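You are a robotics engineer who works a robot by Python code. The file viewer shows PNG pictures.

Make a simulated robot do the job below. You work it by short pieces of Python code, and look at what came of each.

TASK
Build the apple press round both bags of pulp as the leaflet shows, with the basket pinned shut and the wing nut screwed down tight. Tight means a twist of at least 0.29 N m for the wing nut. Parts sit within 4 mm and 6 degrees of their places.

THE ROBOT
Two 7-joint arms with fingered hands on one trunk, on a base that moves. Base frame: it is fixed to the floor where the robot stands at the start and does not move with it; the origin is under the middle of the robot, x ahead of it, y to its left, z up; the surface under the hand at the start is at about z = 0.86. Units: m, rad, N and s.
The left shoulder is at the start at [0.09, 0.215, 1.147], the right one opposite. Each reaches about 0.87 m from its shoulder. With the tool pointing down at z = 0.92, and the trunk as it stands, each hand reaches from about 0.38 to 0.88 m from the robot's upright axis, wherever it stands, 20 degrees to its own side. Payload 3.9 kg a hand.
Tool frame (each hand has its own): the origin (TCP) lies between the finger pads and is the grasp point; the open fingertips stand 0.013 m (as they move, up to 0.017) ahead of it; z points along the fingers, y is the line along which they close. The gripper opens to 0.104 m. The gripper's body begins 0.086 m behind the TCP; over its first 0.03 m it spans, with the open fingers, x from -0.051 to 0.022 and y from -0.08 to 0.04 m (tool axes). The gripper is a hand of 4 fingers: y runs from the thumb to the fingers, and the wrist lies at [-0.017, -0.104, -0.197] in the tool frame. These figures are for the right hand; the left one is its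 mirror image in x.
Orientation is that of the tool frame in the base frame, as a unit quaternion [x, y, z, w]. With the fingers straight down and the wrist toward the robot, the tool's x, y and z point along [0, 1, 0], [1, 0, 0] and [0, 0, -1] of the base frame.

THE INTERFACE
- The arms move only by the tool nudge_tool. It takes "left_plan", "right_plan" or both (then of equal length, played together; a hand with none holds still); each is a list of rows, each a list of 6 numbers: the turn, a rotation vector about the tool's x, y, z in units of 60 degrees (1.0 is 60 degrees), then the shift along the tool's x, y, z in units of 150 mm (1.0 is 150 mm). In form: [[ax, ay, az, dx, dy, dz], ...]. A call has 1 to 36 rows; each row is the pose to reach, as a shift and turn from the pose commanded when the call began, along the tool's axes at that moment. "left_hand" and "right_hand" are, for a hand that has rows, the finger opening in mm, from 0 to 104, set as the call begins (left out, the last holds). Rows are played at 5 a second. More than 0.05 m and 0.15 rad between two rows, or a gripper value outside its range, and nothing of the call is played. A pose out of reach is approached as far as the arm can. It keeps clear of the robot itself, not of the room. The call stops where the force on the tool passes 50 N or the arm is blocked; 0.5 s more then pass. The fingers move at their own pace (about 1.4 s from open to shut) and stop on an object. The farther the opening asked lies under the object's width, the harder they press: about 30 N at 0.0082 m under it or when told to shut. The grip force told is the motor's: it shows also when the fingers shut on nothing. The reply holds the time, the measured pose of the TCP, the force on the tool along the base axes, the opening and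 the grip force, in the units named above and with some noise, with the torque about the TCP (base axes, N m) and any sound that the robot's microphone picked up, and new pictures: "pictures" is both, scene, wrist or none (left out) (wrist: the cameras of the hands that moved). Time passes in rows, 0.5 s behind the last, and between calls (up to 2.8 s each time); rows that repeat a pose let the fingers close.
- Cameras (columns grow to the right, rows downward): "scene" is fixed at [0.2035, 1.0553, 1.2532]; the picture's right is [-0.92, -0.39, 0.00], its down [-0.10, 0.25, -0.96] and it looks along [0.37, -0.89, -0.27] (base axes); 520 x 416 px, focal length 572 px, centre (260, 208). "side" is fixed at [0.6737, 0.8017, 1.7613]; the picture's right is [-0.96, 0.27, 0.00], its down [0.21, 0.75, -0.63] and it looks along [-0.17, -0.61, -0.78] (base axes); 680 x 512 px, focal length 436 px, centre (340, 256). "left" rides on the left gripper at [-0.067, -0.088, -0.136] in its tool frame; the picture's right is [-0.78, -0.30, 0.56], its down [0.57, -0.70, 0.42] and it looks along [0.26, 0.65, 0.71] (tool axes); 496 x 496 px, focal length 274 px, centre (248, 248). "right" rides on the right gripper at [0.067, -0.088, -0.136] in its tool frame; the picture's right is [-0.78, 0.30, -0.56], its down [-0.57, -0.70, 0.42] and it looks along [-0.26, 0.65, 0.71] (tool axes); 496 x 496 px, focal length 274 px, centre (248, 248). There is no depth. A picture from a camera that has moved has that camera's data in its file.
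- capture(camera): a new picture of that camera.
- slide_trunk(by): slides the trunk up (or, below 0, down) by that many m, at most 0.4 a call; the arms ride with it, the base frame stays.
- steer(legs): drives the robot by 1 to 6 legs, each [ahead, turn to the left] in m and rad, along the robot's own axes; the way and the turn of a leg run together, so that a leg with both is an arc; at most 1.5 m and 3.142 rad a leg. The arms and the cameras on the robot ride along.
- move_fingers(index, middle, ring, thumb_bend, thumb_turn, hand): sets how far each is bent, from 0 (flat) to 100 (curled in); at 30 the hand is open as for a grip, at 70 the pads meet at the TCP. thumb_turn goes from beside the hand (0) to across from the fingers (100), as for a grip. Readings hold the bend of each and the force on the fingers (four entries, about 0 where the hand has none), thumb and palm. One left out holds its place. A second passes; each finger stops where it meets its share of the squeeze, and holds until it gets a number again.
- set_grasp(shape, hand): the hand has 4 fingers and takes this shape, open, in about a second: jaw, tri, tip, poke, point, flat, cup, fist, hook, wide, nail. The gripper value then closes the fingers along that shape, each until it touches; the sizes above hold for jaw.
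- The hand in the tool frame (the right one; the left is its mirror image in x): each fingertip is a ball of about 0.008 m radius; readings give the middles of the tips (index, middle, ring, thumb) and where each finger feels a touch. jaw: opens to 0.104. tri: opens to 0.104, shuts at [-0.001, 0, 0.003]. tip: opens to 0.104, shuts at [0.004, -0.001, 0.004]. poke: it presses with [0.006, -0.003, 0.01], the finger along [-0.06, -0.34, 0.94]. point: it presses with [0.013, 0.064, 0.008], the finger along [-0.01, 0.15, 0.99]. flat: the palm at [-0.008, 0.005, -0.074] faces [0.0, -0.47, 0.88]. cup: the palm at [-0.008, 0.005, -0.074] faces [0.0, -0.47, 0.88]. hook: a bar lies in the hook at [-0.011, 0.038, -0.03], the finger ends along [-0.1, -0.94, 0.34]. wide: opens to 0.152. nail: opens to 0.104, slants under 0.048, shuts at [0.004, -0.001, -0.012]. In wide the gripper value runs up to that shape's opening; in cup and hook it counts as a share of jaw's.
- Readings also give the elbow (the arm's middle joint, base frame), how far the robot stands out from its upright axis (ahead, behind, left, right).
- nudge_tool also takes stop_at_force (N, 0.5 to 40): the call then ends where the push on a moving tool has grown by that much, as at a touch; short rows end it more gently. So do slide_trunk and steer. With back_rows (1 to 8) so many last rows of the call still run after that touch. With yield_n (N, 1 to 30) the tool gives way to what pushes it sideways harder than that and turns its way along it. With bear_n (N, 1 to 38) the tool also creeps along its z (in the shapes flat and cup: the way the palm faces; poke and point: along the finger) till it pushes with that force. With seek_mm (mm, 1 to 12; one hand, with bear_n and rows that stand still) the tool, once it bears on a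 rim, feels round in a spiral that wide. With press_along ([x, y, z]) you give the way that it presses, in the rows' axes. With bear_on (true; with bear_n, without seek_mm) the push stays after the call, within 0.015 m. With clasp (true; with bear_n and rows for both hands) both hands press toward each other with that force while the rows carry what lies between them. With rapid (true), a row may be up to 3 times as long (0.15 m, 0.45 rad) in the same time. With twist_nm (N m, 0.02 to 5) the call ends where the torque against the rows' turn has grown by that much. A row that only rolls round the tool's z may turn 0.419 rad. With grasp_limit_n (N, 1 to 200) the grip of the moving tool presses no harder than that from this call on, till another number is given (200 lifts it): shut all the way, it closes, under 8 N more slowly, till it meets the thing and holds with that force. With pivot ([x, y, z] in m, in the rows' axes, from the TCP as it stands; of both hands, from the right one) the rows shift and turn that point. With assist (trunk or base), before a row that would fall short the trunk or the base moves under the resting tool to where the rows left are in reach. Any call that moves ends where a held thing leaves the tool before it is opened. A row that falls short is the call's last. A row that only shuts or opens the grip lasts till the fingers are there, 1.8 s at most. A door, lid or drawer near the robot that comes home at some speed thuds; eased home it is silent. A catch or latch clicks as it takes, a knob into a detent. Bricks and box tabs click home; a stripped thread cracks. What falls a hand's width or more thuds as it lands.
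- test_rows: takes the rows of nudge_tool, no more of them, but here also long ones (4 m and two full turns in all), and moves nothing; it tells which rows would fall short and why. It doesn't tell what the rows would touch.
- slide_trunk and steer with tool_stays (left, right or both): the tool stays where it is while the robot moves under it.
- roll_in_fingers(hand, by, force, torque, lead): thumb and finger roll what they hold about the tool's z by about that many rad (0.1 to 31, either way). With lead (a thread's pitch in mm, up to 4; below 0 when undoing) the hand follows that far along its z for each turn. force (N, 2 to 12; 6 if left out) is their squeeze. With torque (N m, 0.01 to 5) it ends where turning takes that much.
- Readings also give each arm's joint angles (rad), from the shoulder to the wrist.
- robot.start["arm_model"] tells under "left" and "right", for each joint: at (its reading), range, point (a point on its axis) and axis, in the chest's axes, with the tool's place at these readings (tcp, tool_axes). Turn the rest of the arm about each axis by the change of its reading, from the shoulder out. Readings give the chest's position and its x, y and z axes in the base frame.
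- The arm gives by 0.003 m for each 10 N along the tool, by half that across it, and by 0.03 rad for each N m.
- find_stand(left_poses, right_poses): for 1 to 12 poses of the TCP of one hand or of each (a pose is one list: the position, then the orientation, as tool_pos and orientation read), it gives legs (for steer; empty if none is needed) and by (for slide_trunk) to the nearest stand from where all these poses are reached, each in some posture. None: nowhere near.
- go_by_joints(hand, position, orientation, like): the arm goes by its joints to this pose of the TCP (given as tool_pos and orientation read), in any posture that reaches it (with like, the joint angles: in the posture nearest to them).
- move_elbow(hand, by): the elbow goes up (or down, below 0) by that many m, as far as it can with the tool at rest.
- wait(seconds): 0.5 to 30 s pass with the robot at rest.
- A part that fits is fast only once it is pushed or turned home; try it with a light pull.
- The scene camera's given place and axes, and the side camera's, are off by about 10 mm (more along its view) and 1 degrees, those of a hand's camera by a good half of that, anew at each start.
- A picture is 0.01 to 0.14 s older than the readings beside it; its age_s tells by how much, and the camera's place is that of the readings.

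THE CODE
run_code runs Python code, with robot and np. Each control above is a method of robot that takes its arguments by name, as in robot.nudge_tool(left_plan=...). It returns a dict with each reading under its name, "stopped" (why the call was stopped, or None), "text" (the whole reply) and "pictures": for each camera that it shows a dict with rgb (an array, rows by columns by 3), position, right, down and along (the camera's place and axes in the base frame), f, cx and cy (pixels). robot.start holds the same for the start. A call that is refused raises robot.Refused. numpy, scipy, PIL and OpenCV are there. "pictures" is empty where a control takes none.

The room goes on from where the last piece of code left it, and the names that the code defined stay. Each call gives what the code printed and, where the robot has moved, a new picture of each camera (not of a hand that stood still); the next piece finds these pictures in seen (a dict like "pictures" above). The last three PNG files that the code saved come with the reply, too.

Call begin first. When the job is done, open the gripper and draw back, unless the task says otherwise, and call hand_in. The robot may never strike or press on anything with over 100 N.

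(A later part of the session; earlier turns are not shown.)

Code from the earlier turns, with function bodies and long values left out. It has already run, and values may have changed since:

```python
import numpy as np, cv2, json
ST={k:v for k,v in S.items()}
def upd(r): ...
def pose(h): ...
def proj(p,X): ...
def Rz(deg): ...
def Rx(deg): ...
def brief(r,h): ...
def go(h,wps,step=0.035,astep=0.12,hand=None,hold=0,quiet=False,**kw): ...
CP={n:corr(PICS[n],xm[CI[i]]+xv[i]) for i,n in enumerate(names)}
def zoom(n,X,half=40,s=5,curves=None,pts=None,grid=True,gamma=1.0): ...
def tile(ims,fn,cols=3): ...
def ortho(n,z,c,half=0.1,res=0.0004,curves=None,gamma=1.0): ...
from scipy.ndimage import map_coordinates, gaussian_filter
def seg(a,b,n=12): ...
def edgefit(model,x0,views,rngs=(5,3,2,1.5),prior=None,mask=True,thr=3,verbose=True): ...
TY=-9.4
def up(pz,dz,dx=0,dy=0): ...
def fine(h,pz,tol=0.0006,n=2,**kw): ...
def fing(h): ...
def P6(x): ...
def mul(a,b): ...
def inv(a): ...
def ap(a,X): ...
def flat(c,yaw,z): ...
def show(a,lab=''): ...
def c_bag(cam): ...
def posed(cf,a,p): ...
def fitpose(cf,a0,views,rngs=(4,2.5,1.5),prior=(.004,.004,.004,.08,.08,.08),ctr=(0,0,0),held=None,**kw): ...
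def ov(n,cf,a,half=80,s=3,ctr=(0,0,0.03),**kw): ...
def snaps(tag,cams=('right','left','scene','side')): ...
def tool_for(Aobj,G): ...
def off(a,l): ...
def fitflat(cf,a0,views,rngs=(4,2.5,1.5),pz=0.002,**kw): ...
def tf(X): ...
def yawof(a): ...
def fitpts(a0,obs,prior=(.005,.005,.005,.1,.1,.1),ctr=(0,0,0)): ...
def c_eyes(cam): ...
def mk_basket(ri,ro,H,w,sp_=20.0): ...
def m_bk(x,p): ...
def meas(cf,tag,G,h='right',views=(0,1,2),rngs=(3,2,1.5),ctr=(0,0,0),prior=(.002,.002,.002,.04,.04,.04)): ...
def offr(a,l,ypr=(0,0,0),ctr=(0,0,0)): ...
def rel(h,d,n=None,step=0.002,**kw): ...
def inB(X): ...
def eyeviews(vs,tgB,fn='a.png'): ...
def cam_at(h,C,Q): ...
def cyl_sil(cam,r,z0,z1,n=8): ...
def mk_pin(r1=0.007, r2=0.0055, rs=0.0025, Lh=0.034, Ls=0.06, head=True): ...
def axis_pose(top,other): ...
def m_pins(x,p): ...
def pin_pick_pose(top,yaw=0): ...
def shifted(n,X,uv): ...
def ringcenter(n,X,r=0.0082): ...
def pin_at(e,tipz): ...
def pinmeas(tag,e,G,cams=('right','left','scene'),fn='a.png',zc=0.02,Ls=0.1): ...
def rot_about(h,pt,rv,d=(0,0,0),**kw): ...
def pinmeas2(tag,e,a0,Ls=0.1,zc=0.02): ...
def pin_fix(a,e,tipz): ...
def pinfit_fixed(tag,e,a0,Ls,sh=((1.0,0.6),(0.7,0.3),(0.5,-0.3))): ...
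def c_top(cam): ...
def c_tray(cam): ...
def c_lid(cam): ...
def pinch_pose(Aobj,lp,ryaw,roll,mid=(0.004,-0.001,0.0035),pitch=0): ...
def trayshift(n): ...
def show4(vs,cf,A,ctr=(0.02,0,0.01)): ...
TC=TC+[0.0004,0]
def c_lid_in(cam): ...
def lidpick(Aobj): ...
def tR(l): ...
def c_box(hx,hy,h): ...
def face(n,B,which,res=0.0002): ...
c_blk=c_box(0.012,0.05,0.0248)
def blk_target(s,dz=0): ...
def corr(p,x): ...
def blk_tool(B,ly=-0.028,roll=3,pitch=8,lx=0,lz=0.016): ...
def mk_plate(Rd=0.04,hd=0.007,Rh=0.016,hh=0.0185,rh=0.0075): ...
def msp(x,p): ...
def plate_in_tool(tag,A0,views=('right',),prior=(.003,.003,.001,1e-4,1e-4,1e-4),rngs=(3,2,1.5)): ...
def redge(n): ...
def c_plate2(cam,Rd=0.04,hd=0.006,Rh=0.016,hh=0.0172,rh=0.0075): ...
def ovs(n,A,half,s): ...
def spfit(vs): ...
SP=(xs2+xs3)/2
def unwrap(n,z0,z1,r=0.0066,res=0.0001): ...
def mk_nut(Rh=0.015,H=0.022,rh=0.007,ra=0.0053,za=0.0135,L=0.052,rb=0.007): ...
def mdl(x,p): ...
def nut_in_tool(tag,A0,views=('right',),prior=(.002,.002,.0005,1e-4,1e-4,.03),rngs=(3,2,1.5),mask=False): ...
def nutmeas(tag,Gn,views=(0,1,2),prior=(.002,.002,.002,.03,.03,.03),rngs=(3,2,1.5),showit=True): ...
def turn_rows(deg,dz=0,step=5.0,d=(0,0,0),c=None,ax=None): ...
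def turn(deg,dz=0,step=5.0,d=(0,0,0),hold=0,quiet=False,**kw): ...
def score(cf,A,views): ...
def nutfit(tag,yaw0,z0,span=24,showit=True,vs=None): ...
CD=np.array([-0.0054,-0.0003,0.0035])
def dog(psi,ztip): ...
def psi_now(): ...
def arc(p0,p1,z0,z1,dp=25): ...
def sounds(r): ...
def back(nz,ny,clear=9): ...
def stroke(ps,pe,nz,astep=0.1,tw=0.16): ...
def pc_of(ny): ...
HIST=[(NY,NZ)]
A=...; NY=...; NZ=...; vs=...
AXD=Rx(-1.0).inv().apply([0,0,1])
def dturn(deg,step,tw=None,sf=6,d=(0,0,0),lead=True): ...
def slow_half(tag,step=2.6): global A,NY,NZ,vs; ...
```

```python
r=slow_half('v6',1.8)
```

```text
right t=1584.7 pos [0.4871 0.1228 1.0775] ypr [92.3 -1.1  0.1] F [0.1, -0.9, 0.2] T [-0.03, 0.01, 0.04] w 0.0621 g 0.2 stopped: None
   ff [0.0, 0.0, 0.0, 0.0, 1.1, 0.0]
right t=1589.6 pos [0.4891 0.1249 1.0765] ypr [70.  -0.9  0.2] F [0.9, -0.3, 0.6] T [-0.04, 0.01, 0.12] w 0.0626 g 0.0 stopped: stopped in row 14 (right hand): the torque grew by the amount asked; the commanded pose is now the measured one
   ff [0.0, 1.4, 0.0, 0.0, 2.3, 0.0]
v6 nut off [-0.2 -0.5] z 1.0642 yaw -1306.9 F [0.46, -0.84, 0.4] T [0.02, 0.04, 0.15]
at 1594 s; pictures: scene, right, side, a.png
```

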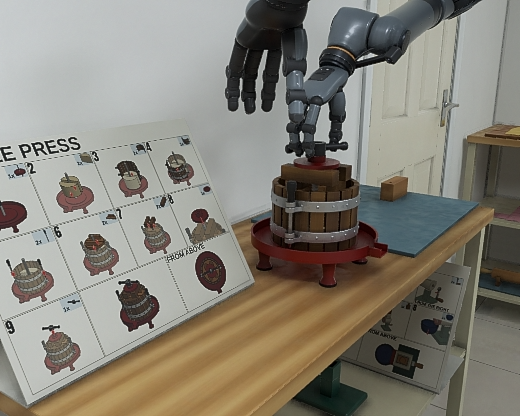

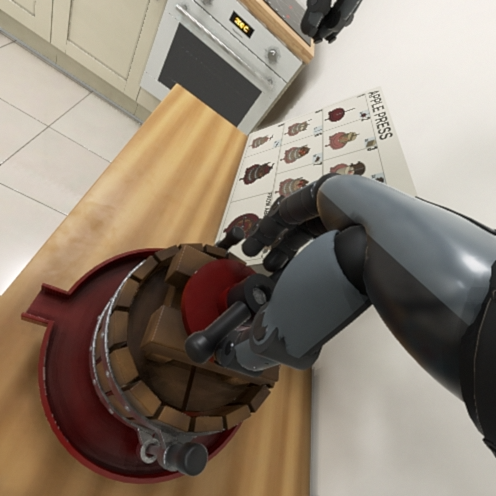

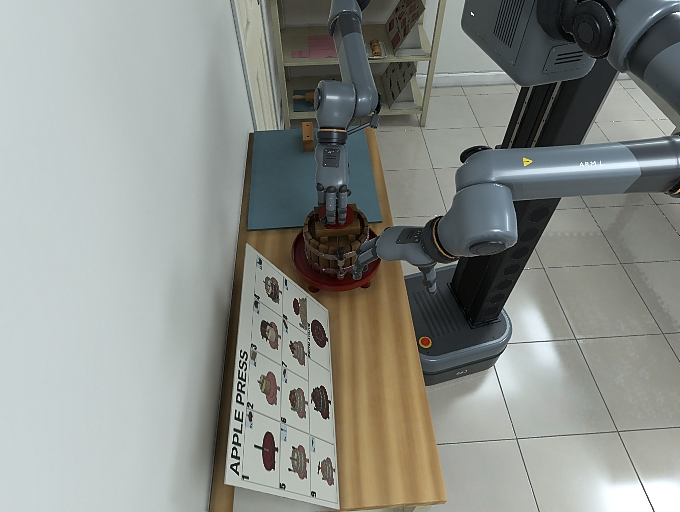

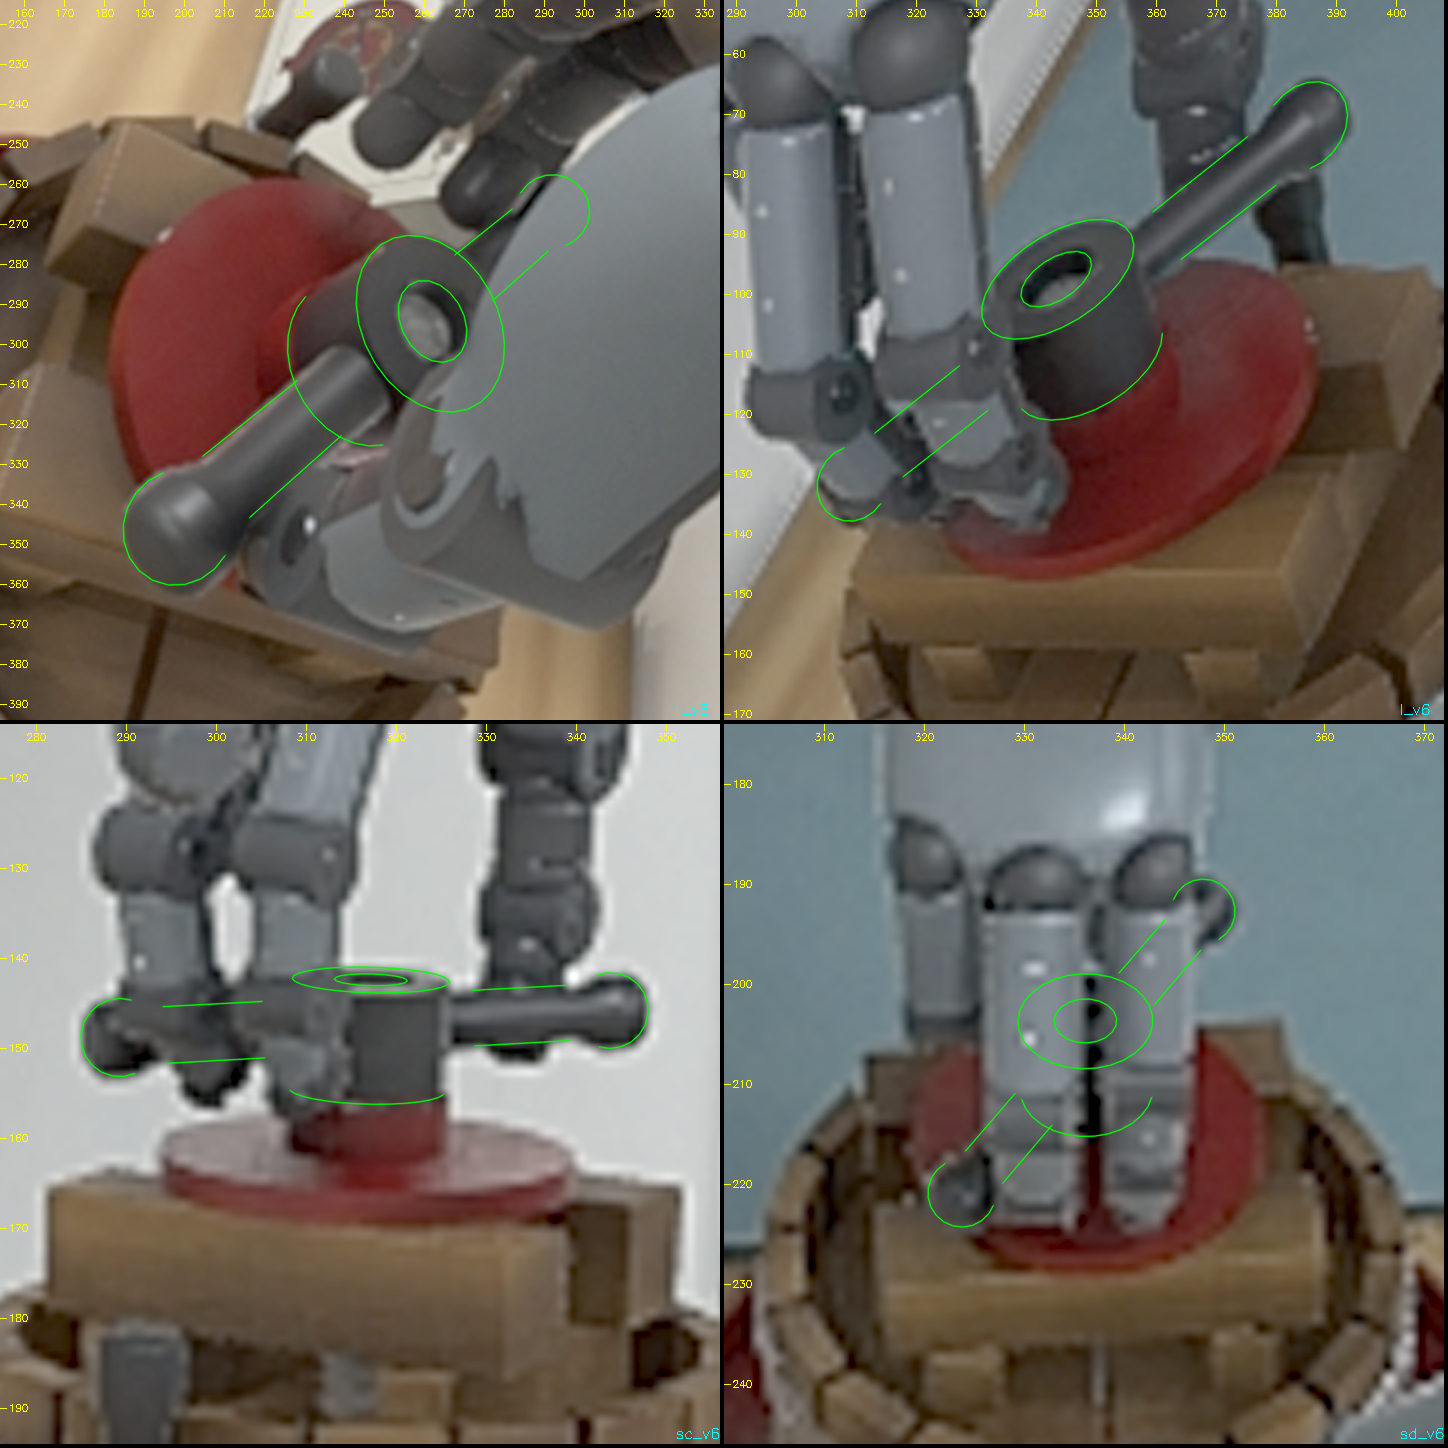

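```python
def torque(n=4):
    Ts=[];Fs=[]
    for _ in range(n):
        r=upd(robot.wait(seconds=0.5)); sounds(r); Ts.append(ST['right_ft_torque'][2]); Fs.append(ST['right_mean force'])
    F=np.mean(Fs,0); d=pose('right')[0][:2]-SP
    return np.mean(Ts)+d[0]*F[1]-d[1]*F[0],F
def pshift(a,b,X,half=9):
    c=proj(CP[a],np.array(X))[0].astype(int); g=lambda n:cv2.GaussianBlur(CP[n]['rgb'].astype(np.float32).mean(2),(0,0),0.8)
    t=g(a)[c[1]-half:c[1]+half,c[0]-half:c[0]+half]; W=np.array([[1,0,c[0]-half],[0,1,c[1]-half]],np.float32); W0=W.copy()
    try: cv2.findTransformECC(t,g(b),W,cv2.MOTION_TRANSLATION,(3,60,1e-5),None,1)
    except Exception: return np.array([np.nan]*2)
    return np.round((W-W0)[:,2],2)
def tl(l,z): return np.r_[TC+Rz(TY).apply([l[0],l[1],0])[:2],z]
def moved(tag,ref='v5'):
    print('    shifts px: blkL corner',pshift('l_'+ref,'l_'+tag,tl((-0.05,0.037),1.036)),'blkR corner',pshift('l_'+ref,'l_'+tag,tl((-0.05,-0.013),1.04),7),'pinL',pshift('l_'+ref,'l_'+tag,tl((0,0.09),1.025)),'spout',pshift('sc_'+ref,'sc_'+tag,tl((-0.135,0),0.918),10))
moved('v6')
TL=[]
for k in range(8):
    r=dturn(3,0.5,tw=0.12,sf=5)
    t,F=torque(3)
    vs,A,NY=nutfit('w%d'%k,NY-2,NZ,span=5,showit=False); moved('w%d'%k)
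    TL.append((psi_now(),NY,t)); print('  => psi %.1f nut %.1f torque %.3f'%TL[-1],np.round(F,1))
    if t>0.27 or np.linalg.norm(F[:2])>3.5: break
vs,A,NY=nutfit('wx',NY,NZ,span=3,vs=vs)
```

```text
shifts px: blkL corner [-0.07  0.01] blkR corner [0.05 0.13] pinL [-0.11 -0.11] spout [-0.    0.03]
right t=1598.7 pos [0.4892 0.1251 1.076 ] ypr [66.9 -1.1  0.1] F [0.1, -1.4, -2.1] T [0.02, 0.04, 0.17] w 0.0605 g 0.0 stopped: None
   ff [0.0, 2.1, 0.0, 0.0, 3.0, 0.0]
w0 nut off [-0.3 -0.4] z 1.0642 yaw -1309.6 F [1.28, -0.72, -1.31] T [-0.01, 0.0, 0.15]
    shifts px: blkL corner [-0.3  -0.07] blkR corner [0.61 0.1 ] pinL [ 0.07 -0.04] spout [0.01 0.04]
  => psi 66.8 nut -1309.6 torque 0.187 [ 0.9 -0.6 -1.4]
right t=1608.0 pos [0.4889 0.1254 1.0763] ypr [64.  -1.   0.1] F [0.7, -0.7, -0.5] T [-0.01, -0.03, 0.23] w 0.0622 g 0.1 stopped: None
   ff [0.1, 2.3, 0.0, 0.0, 3.4, 0.1]
w1 nut off [-0.5 -0.6] z 1.0639 yaw -1313.8 F [1.64, -2.17, -0.8] T [0.05, -0.04, 0.2]
    shifts px: blkL corner [-0.45  0.01] blkR corner [0.52 0.58] pinL [0.13 0.26] spout [0.03 0.02]
  => psi 63.8 nut -1313.8 torque 0.224 [ 0.9 -1.4 -0.6]
right t=1617.2 pos [0.4876 0.1267 1.0767] ypr [61.  -1.1  0.3] F [0.8, -1.4, -0.7] T [0.0, 0.0, 0.27] w 0.061 g 0.1 stopped: None
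   ff [0.0, 2.6, 0.0, 0.0, 4.1, 0.0]
w2 nut off [-0.  -0.7] z 1.0639 yaw -1315.6 F [1.19, -1.72, -1.23] T [0.08, -0.02, 0.27]
    shifts px: blkL corner [-0.16  0.01] blkR corner [0.31 0.7 ] pinL [0.08 0.11] spout [-0.01  0.01]
  => psi 60.8 nut -1315.6 torque 0.231 [ 1.5 -1.2 -0.4]
right t=1626.5 pos [0.4877 0.1273 1.0766] ypr [58.  -0.9  0. ] F [1.5, -1.3, -0.9] T [-0.01, 0.01, 0.25] w 0.0613 g 0.1 stopped: None
   ff [0.0, 3.0, 0.0, 0.1, 4.6, 0.1]
w3 nut off [-0.7  0.4] z 1.065 yaw -1319.2 F [1.2, -1.87, -1.5] T [0.0, -0.01, 0.25]
    shifts px: blkL corner [-0.64  0.6 ] blkR corner [0.27 1.04] pinL [0.06 0.2 ] spout [-0.01  0.  ]
  => psi 58.0 nut -1319.2 torque 0.276 [ 1.1 -2.2 -1.1]
wx nut off [-0.8  0.4] z 1.0649 yaw -1318.8 F [1.2, -1.87, -1.5] T [0.0, -0.01, 0.25]
at 1634 s; pictures: scene, right, side, a.png
```

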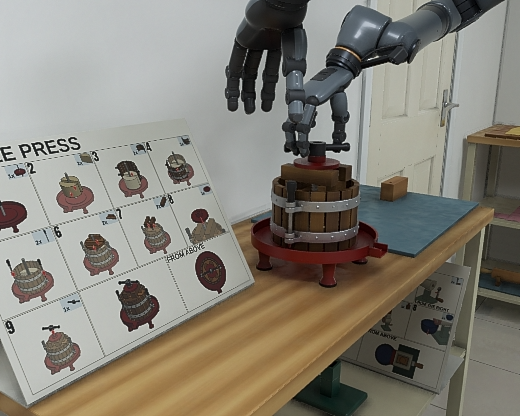

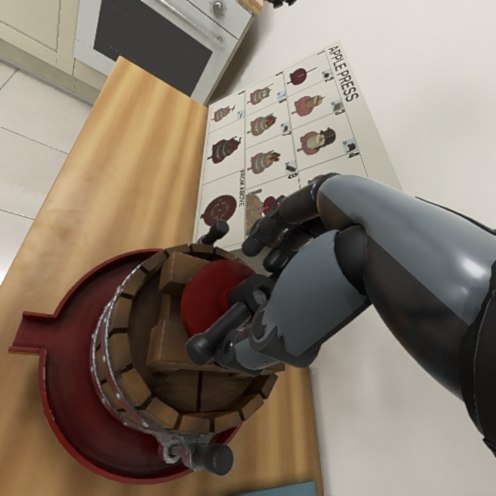

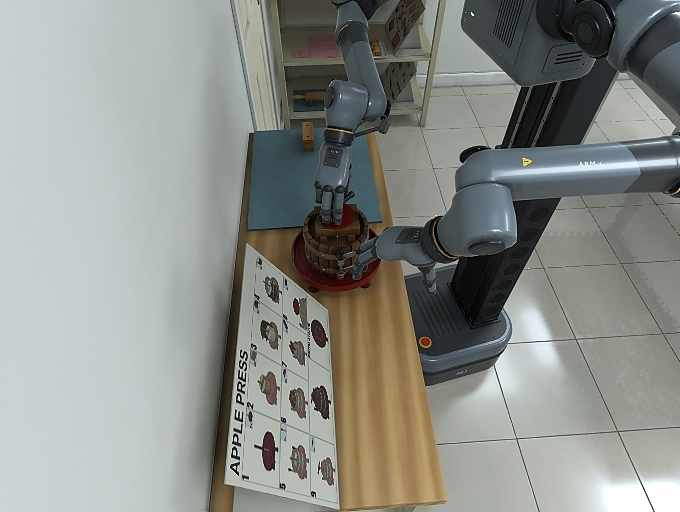

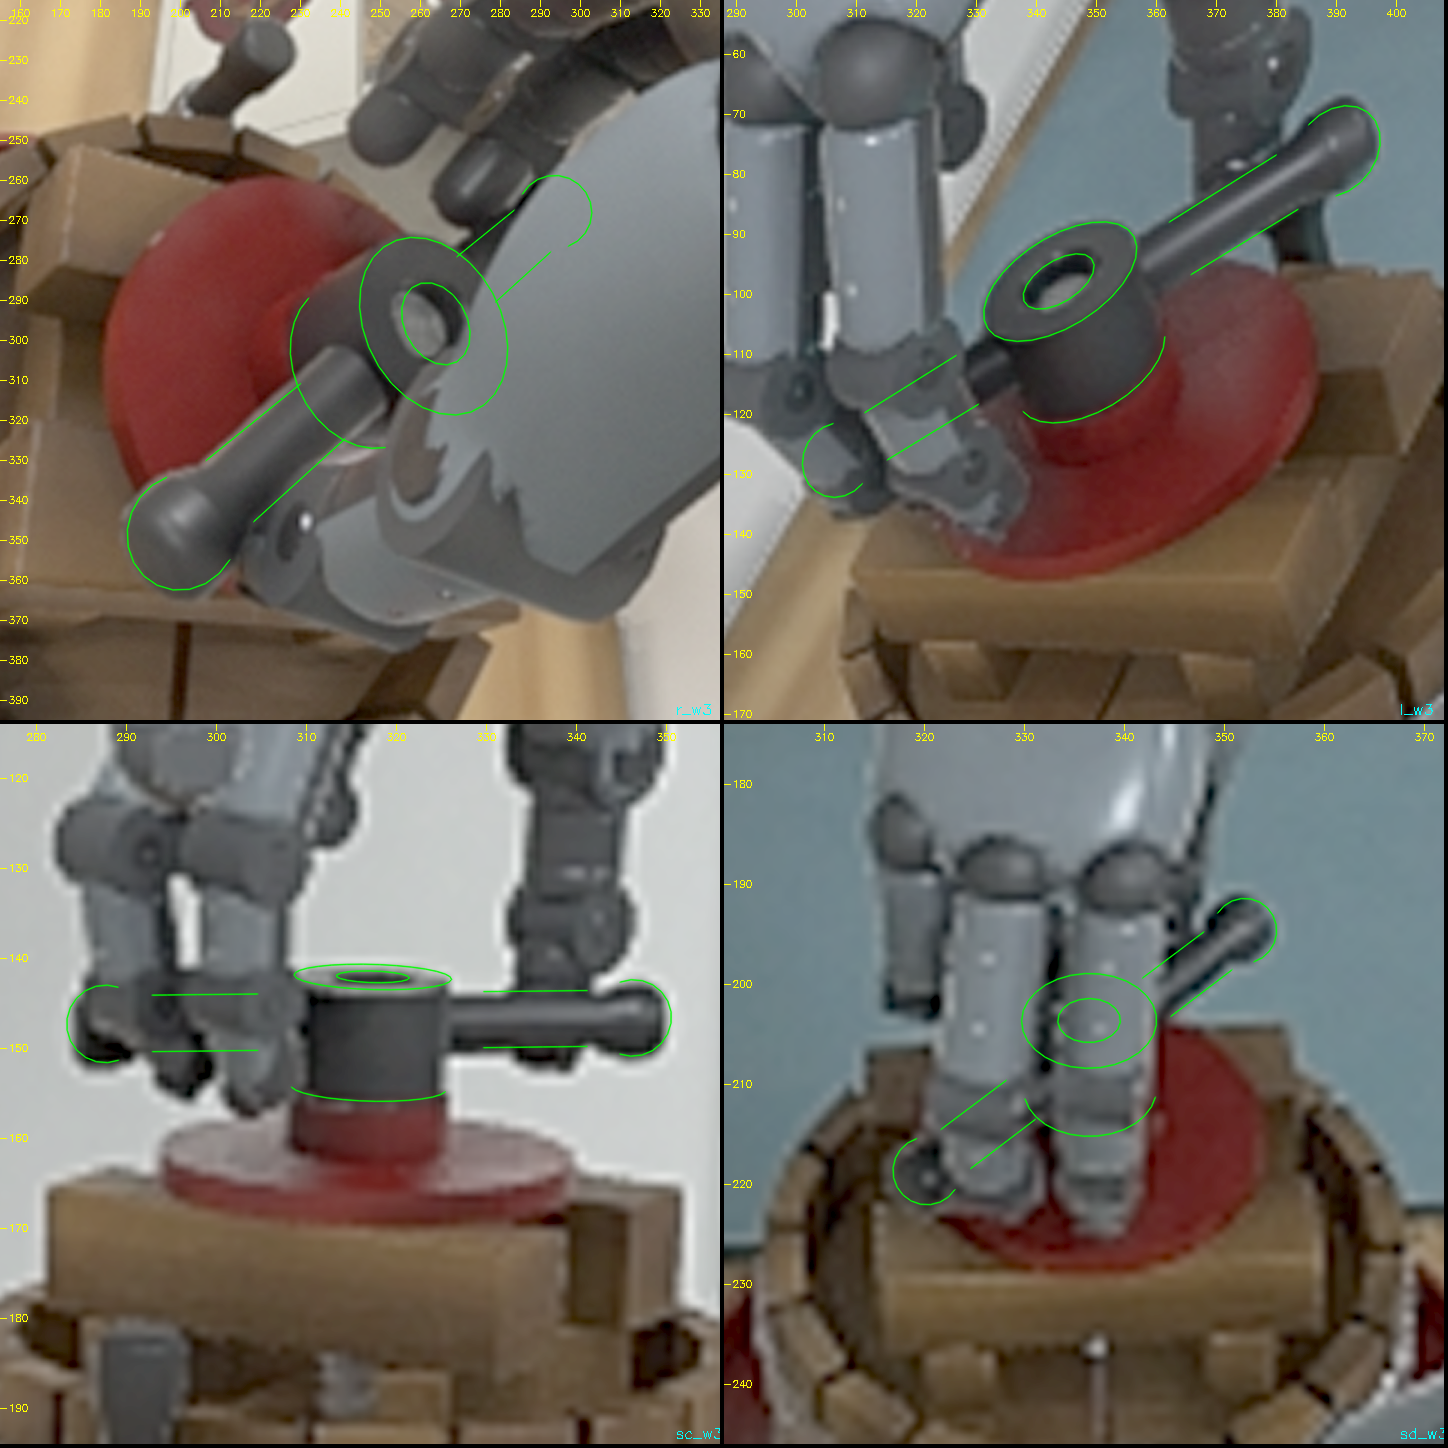

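```python
for k in range(4,10):
    Q=pose('right')[1]; dd=np.r_[F[:2],0]*0.00018
    r=dturn(3,0.5,tw=0.12,sf=5,d=Q.inv().apply(dd))
    t,F=torque(4)
    vs,A,NY=nutfit('w%d'%k,NY-2.5,1.0640,span=5,showit=False); moved('w%d'%k)
    TL.append((psi_now(),NY,t)); print('  => psi %.1f nut %.1f torque %.3f'%TL[-1],np.round(F,1))
    sh=pshift('l_v5','l_w%d'%k,tl((-0.05,0.037),1.036))
    if t>0.385 or np.linalg.norm(F[:2])>4 or np.abs(sh).max()>2: break
vs,A,NY=nutfit('wx',NY,1.064,span=3,vs=vs)
```

```text
right t=1637.5 pos [0.4875 0.1265 1.0764] ypr [56.4 -0.9  0.2] F [1.3, -0.8, 0.6] T [-0.04, 0.04, 0.26] w 0.0629 g 0.0 stopped: stopped in row 5 (right hand): the torque grew by the amount asked; the commanded pose is now the measured one
   ff [0.0, 2.6, 0.0, 0.1, 3.6, 0.1]
w4 nut off [-0.4 -0. ] z 1.0643 yaw -1319.9 F [1.43, -0.42, -0.41] T [-0.01, 0.02, 0.23]
    shifts px: blkL corner [-0.83  0.5 ] blkR corner [0.29 0.89] pinL [ 0.18 -0.41] spout [-0.01  0.01]
  => psi 56.4 nut -1319.9 torque 0.226 [ 1.9 -0.1 -0.3]
right t=1648.7 pos [0.4882 0.1263 1.0757] ypr [53.6 -0.9  0.1] F [-0.4, -0.2, -0.6] T [-0.04, 0.08, 0.31] w 0.0623 g 0.2 stopped: None
   ff [0.0, 4.3, 0.0, 0.0, 4.6, 0.1]
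w5 nut off [-0.6  0.4] z 1.0646 yaw -1323.3 F [-0.02, -0.85, -0.88] T [0.02, 0.02, 0.27]
    shifts px: blkL corner [-1.37  0.99] blkR corner [0.06 1.41] pinL [-0.02 -0.01] spout [-0.01  0.02]
  => psi 53.5 nut -1323.3 torque 0.306 [ 0.1 -1.  -0.9]
right t=1660.5 pos [0.4888 0.1265 1.0748] ypr [51.6 -0.9  0.4] F [0.4, -1.2, -0.5] T [-0.02, 0.02, 0.32] w 0.0612 g 0.1 stopped: stopped in row 6 (right hand): the torque grew by the amount asked; the commanded pose is now the measured one
   ff [0.0, 4.1, 0.0, 0.1, 4.8, 0.0]
w6 nut off [-0.2 -0.1] z 1.0643 yaw -1324.4 F [0.11, -0.47, -0.9] T [-0.03, 0.0, 0.22]
    shifts px: blkL corner [-1.64  1.25] blkR corner [-0.17  1.61] pinL [-0.16  0.01] spout [-0.01  0.03]
  => psi 51.5 nut -1324.4 torque 0.244 [-0.2 -1.  -0.7]
right t=1671.2 pos [0.4878 0.1264 1.0754] ypr [50.5 -0.7  0.6] F [0.6, -1.8, -0.9] T [-0.01, 0.08, 0.33] w 0.0625 g 0.1 stopped: stopped in row 5 (right hand): the torque grew by the amount asked; the commanded pose is now the measured one
   ff [0.0, 3.9, 0.0, 0.0, 4.5, 0.0]
w7 nut off [-0.1 -0.5] z 1.064 yaw -1325.0 F [0.95, -1.19, -0.28] T [-0.02, 0.06, 0.33]
    shifts px: blkL corner [-2.37  1.26] blkR corner [0.26 1.88] pinL [0.04 0.1 ] spout [0.   0.02]
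  => psi 50.5 nut -1325.0 torque 0.339 [ 0.4 -0.7  0. ]
wx nut off [-0.1 -0.5] z 1.064 yaw -1325.0 F [0.95, -1.19, -0.28] T [-0.02, 0.06, 0.33]
at 1679 s; pictures: scene, right, side, a.png
```

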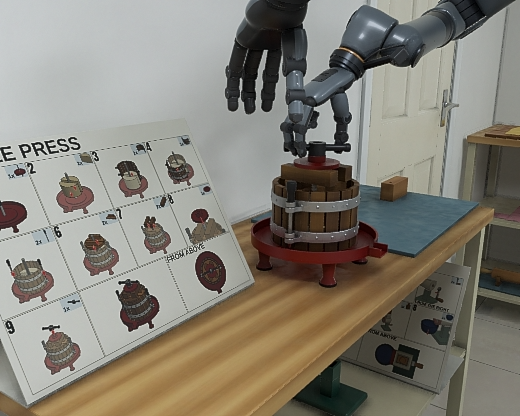

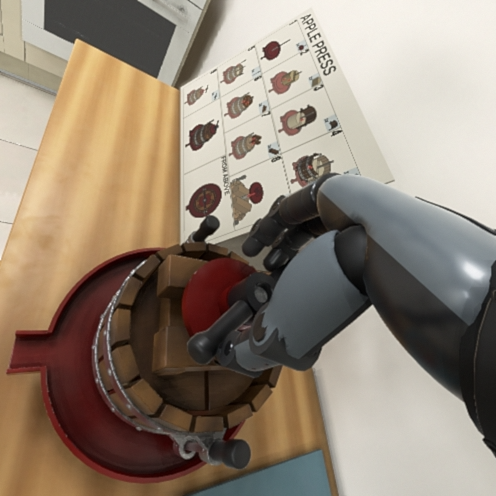

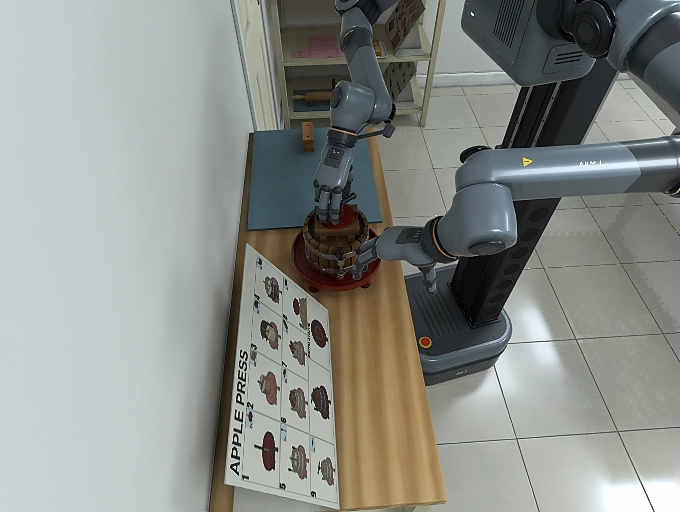

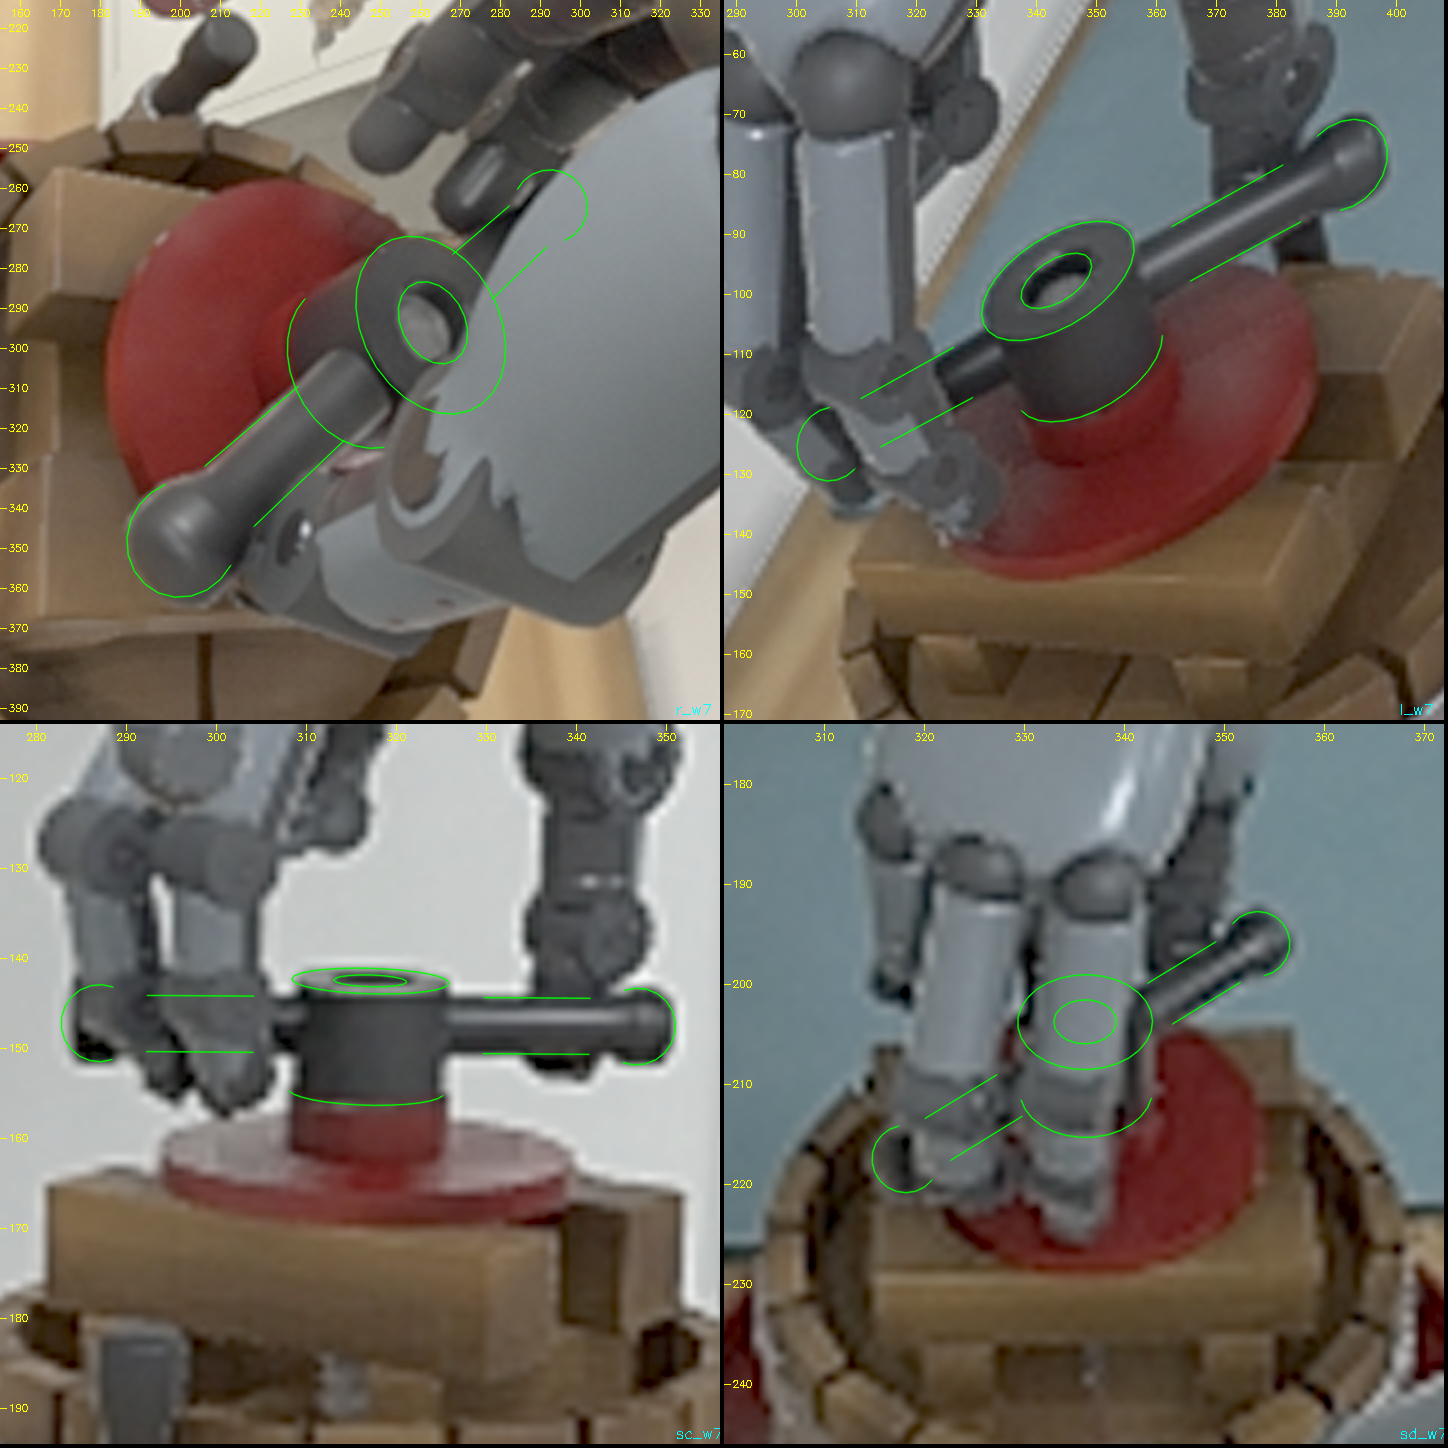

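```python
p=psi_now(); P,Q=pose('right'); zc=(P+Q.apply(CD))[2]
go('right',[dog(p+7,zc+0.002),dog(p+7,zc+0.035),up(dog(p+7,zc+0.05),0,dx=0.03,dy=-0.03)],step=0.008,astep=0.04,quiet=True)
vs=snaps('x1')
def c_blk_ends(cam):
    out=[]
    for c in c_blk(cam):
        out.append(c)
    return out
def stackfit(vs,y0=-2.5):
    res={}
    for nm,s in(('BL',1),('BR',-1)):
        t=blk_target(s,0.001); Tc=flat(TC,0,0); Rr=mul(mul(Tc,(np.zeros(3),Rz(y0))),inv(Tc))
        b=fitflat(c_blk,mul(Rr,t),vs,rngs=(3,2,1.5),verbose=False); res[nm]=b; print(nm,end=''); show(mul(inv(t),b))
    return res
S=stackfit(vs[:3])
def o2(n,half,s,z=1.035): 
    cs=[c for k in S for c in posed(c_blk,S[k],CP[n]) if c is not None]
    return zoom(n,np.r_[TC,z],half,s,curves=cs,gamma=.7)
tile([o2(vs[0],120,3),o2(vs[1],72,5),o2(vs[2],51,7),o2(vs[3],40,9)],'a.png',2)
moved('x1')
```

```text
BL [ 0.0007 -0.0004  0.0009] ypr [-4.3  0.   0. ]
BR [-0.0007  0.0023  0.001 ] ypr [-3.8  0.  -0. ]
    shifts px: blkL corner [-2.81  1.21] blkR corner [0.1  2.05] pinL [0.07 0.04] spout [-0.01  0.03]
at 1689 s; pictures: scene, right, side, a.png
```

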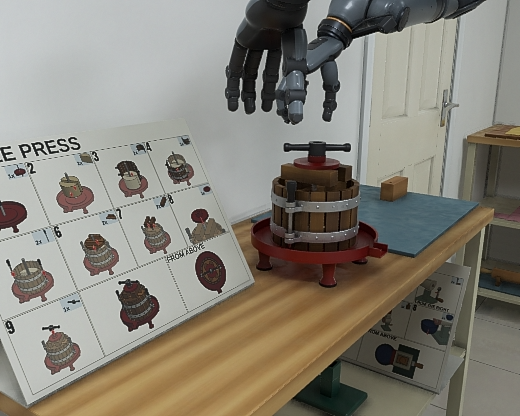

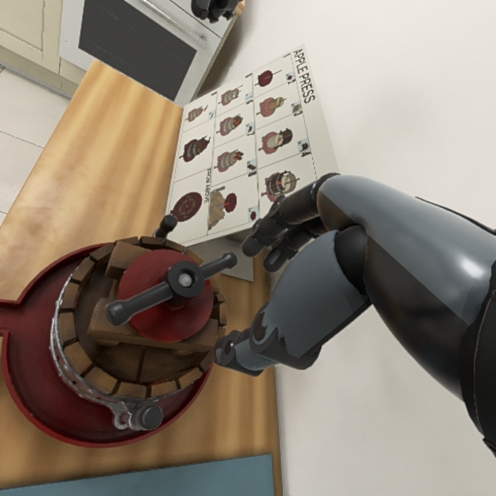

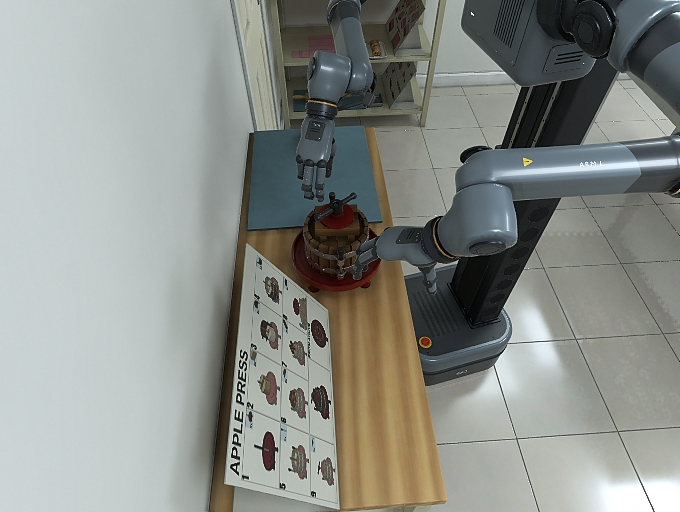

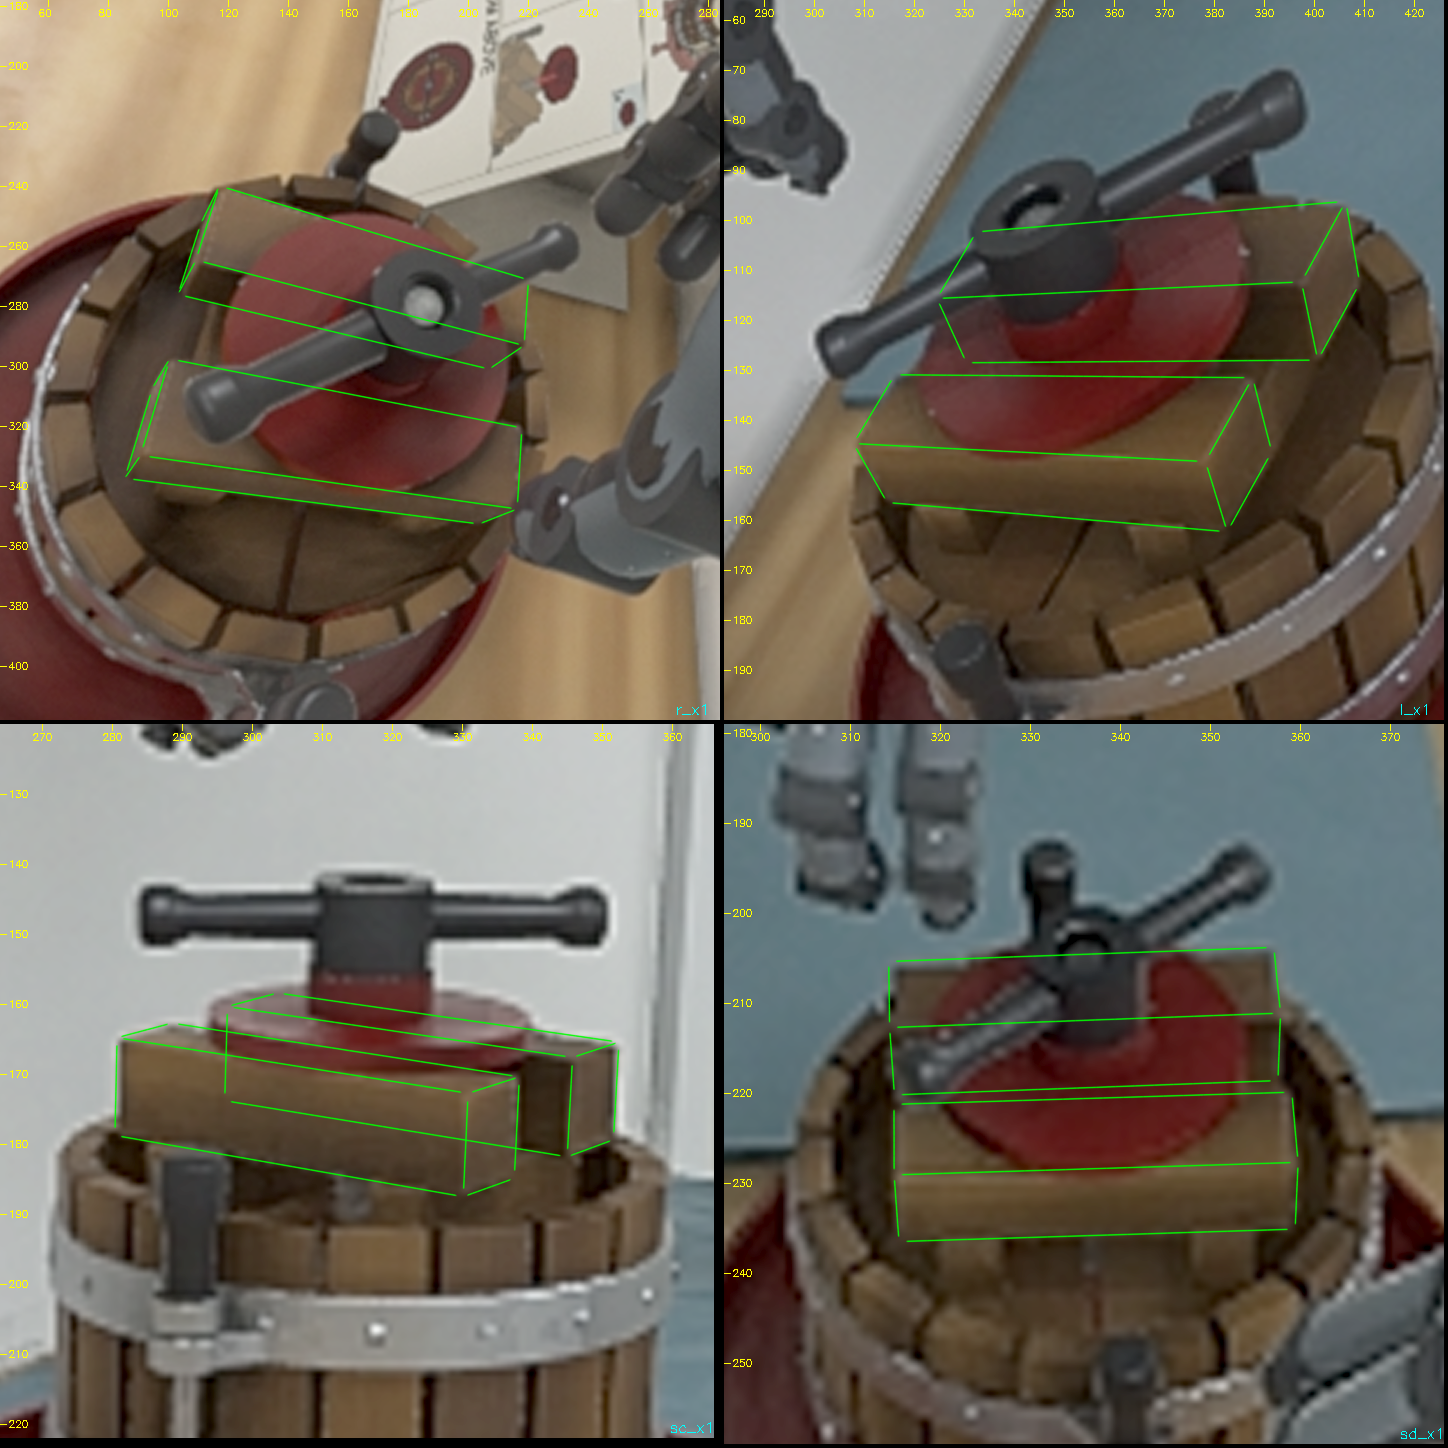

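```python
def splityaw(n,side,r0=0.046,r1=0.060,z=0.998):
    p=CP[n]; g=cv2.GaussianBlur(p['rgb'].astype(np.float32).mean(2),(0,0),0.6)
    ys=np.arange(-10,10.01,0.1); rr=np.linspace(r0,r1,20); v=[]
    for y in ys:
        X=np.array([tl(Rz(y).apply([0,side*r,0])[:2],z-0.0005) for r in rr]); uv=proj(p,X)
        v.append(map_coordinates(g,[uv[:,1]-.5,uv[:,0]-.5],order=1).mean())
    v=np.array(v); v=v-gaussian_filter(v,25); return round(ys[np.argmin(v)],1)
for n in ['l_n16','l_q14','l_v5','l_v6','l_w1','l_w3','l_w5','l_w7','l_x1']: print(n,splityaw(n,1,0.040,0.055),end='; ')
print()
for n in ['r_n16','r_v6','r_w3','r_w5','r_w7','r_x1']: print(n,splityaw(n,-1),end='; ')
tile([ortho(n,0.998,TC,half=0.085,res=0.00035,gamma=.7) for n in ['r_v6','r_x1','l_v5','l_x1']],'a.png',2)
```

```text
l_n16 -0.4; l_q14 -0.5; l_v5 0.1; l_v6 -0.0; l_w1 -0.5; l_w3 -1.4; l_w5 -2.2; l_w7 -3.6; l_x1 -3.8; 
r_n16 -0.1; r_v6 0.6; r_w3 -2.4; r_w5 -2.8; r_w7 -2.4; r_x1 -3.3;
at 1689 s; pictures: a.png
```

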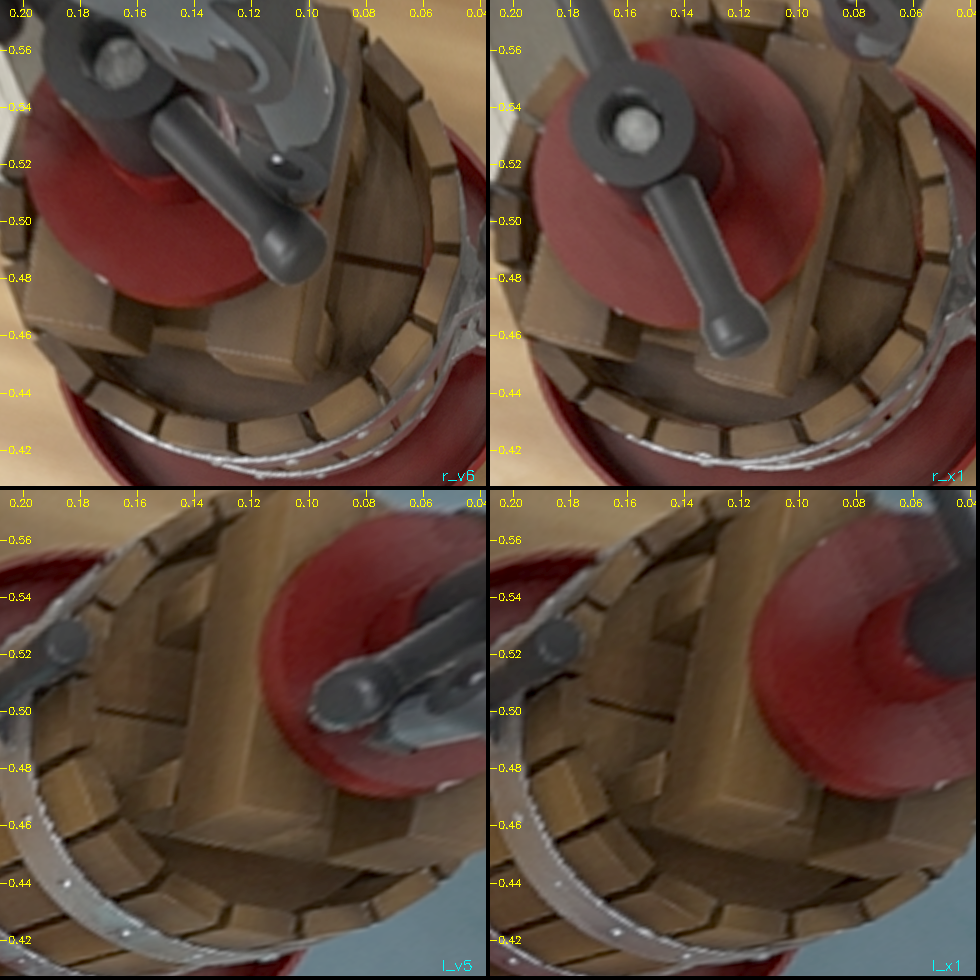

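```python
BL0=fitflat(c_blk,blk_target(1,0.001),['l_n16','sc_n16','l_q14','sc_q14'],rngs=(2,1.5),verbose=False)
BR0=fitflat(c_blk,blk_target(-1,0.001),['l_n16','sc_n16','l_q14','sc_q14'],rngs=(2,1.5),verbose=False)
def stack_curves():
    hx,hy,h=0.012,0.05,0.0248; e=0.002
    L=[seg([hx,-hy+e,0],[hx,hy-e,0],24),seg([hx,0.02,h],[hx,hy-e,h],8),seg([-hx+e,hy,0],[hx-e,hy,0],8),seg([-hx+e,hy,h],[hx-e,hy,h],8),seg([hx,hy,e],[hx,hy,h-e],8),seg([-hx,hy,e],[-hx,hy,h-e],8),seg([hx,-hy,e],[hx,-hy,h-e],8)]
    Rr=[seg([-hx+e,hy,h],[hx-e,hy,h],8),seg([hx,hy,e],[hx,hy,h-e],8),seg([-hx,hy,e],[-hx,hy,h-e],8),seg([hx,0.036,h],[hx,hy-e,h],6),seg([hx,0.03,0],[hx,hy-e,0],6)]
    return [ap(BL0,c) for c in L]+[ap(BR0,c) for c in Rr]
SC=stack_curves()
def stack_yaw(tag,y0):
    c=np.r_[SP,0]
    def m(x,p): return [Rz(x[0]*1000).apply(cv-c)+c+[x[1],x[2],x[3]] for cv in SC]
    x=edgefit(m,[y0/1000,0,0,0],['l_'+tag,'sc_'+tag],rngs=(2.5,1.5),prior=[.01,.0005,.0005,.0005],verbose=False); return round(x[0]*1000,2)
print([(t,stack_yaw(t,y)) for t,y in [('q14',0),('v5',0),('v6',0),('w0',0),('w1',-1),('w2',-1),('w3',-1),('w4',-2),('w5',-2),('w6',-3),('w7',-3),('x1',-4)]])
CDcw=CD.copy(); CDccw=np.array([0.0049,-0.0007,0.0037])
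NZ=1.0640; NYt=NY
CD=CDccw
pc=(NY+61.6+90)%180-90; print('contact',pc)
zt=NZ+0.0102
go('right',[dog(psi_now(),zt+0.04)]+arc(psi_now(),pc-9,zt+0.04,zt+0.028),step=0.01,astep=0.12,quiet=True)
r=go('right',[dog(pc-9,zt)],step=0.003,stop_at_force=3.5)
vs,A,NY=nutfit('y0',NY,NZ,span=4); print(stack_yaw('y0',-4))
```

```text
[('q14', np.float64(-0.21)), ('v5', np.float64(-0.14)), ('v6', np.float64(-0.09)), ('w0', np.float64(-0.17)), ('w1', np.float64(-0.56)), ('w2', np.float64(-0.9)), ('w3', np.float64(-1.35)), ('w4', np.float64(-1.98)), ('w5', np.float64(-2.23)), ('w6', np.float64(-2.83)), ('w7', np.float64(-3.34)), ('x1', np.float64(-3.43))]
contact -3.41447888511766
right t=1698.0 pos [0.491  0.1166 1.0779] ypr [-12.6  -0.8  -0.2] F [-0.7, 0.1, 1.0] T [0.01, 0.0, -0.02] w 0.0611 g 0.0 stopped: None
   > right joints allow a turn about the tool's z of: [0.698, -3.142]
y0 nut off [ 0.7 -1.1] z 1.0638 yaw -1325.3 F [0.07, 0.12, 0.09] T [-0.03, 0.02, 0.01]
-3.64
at 1702 s; pictures: scene, right, side, a.png
```

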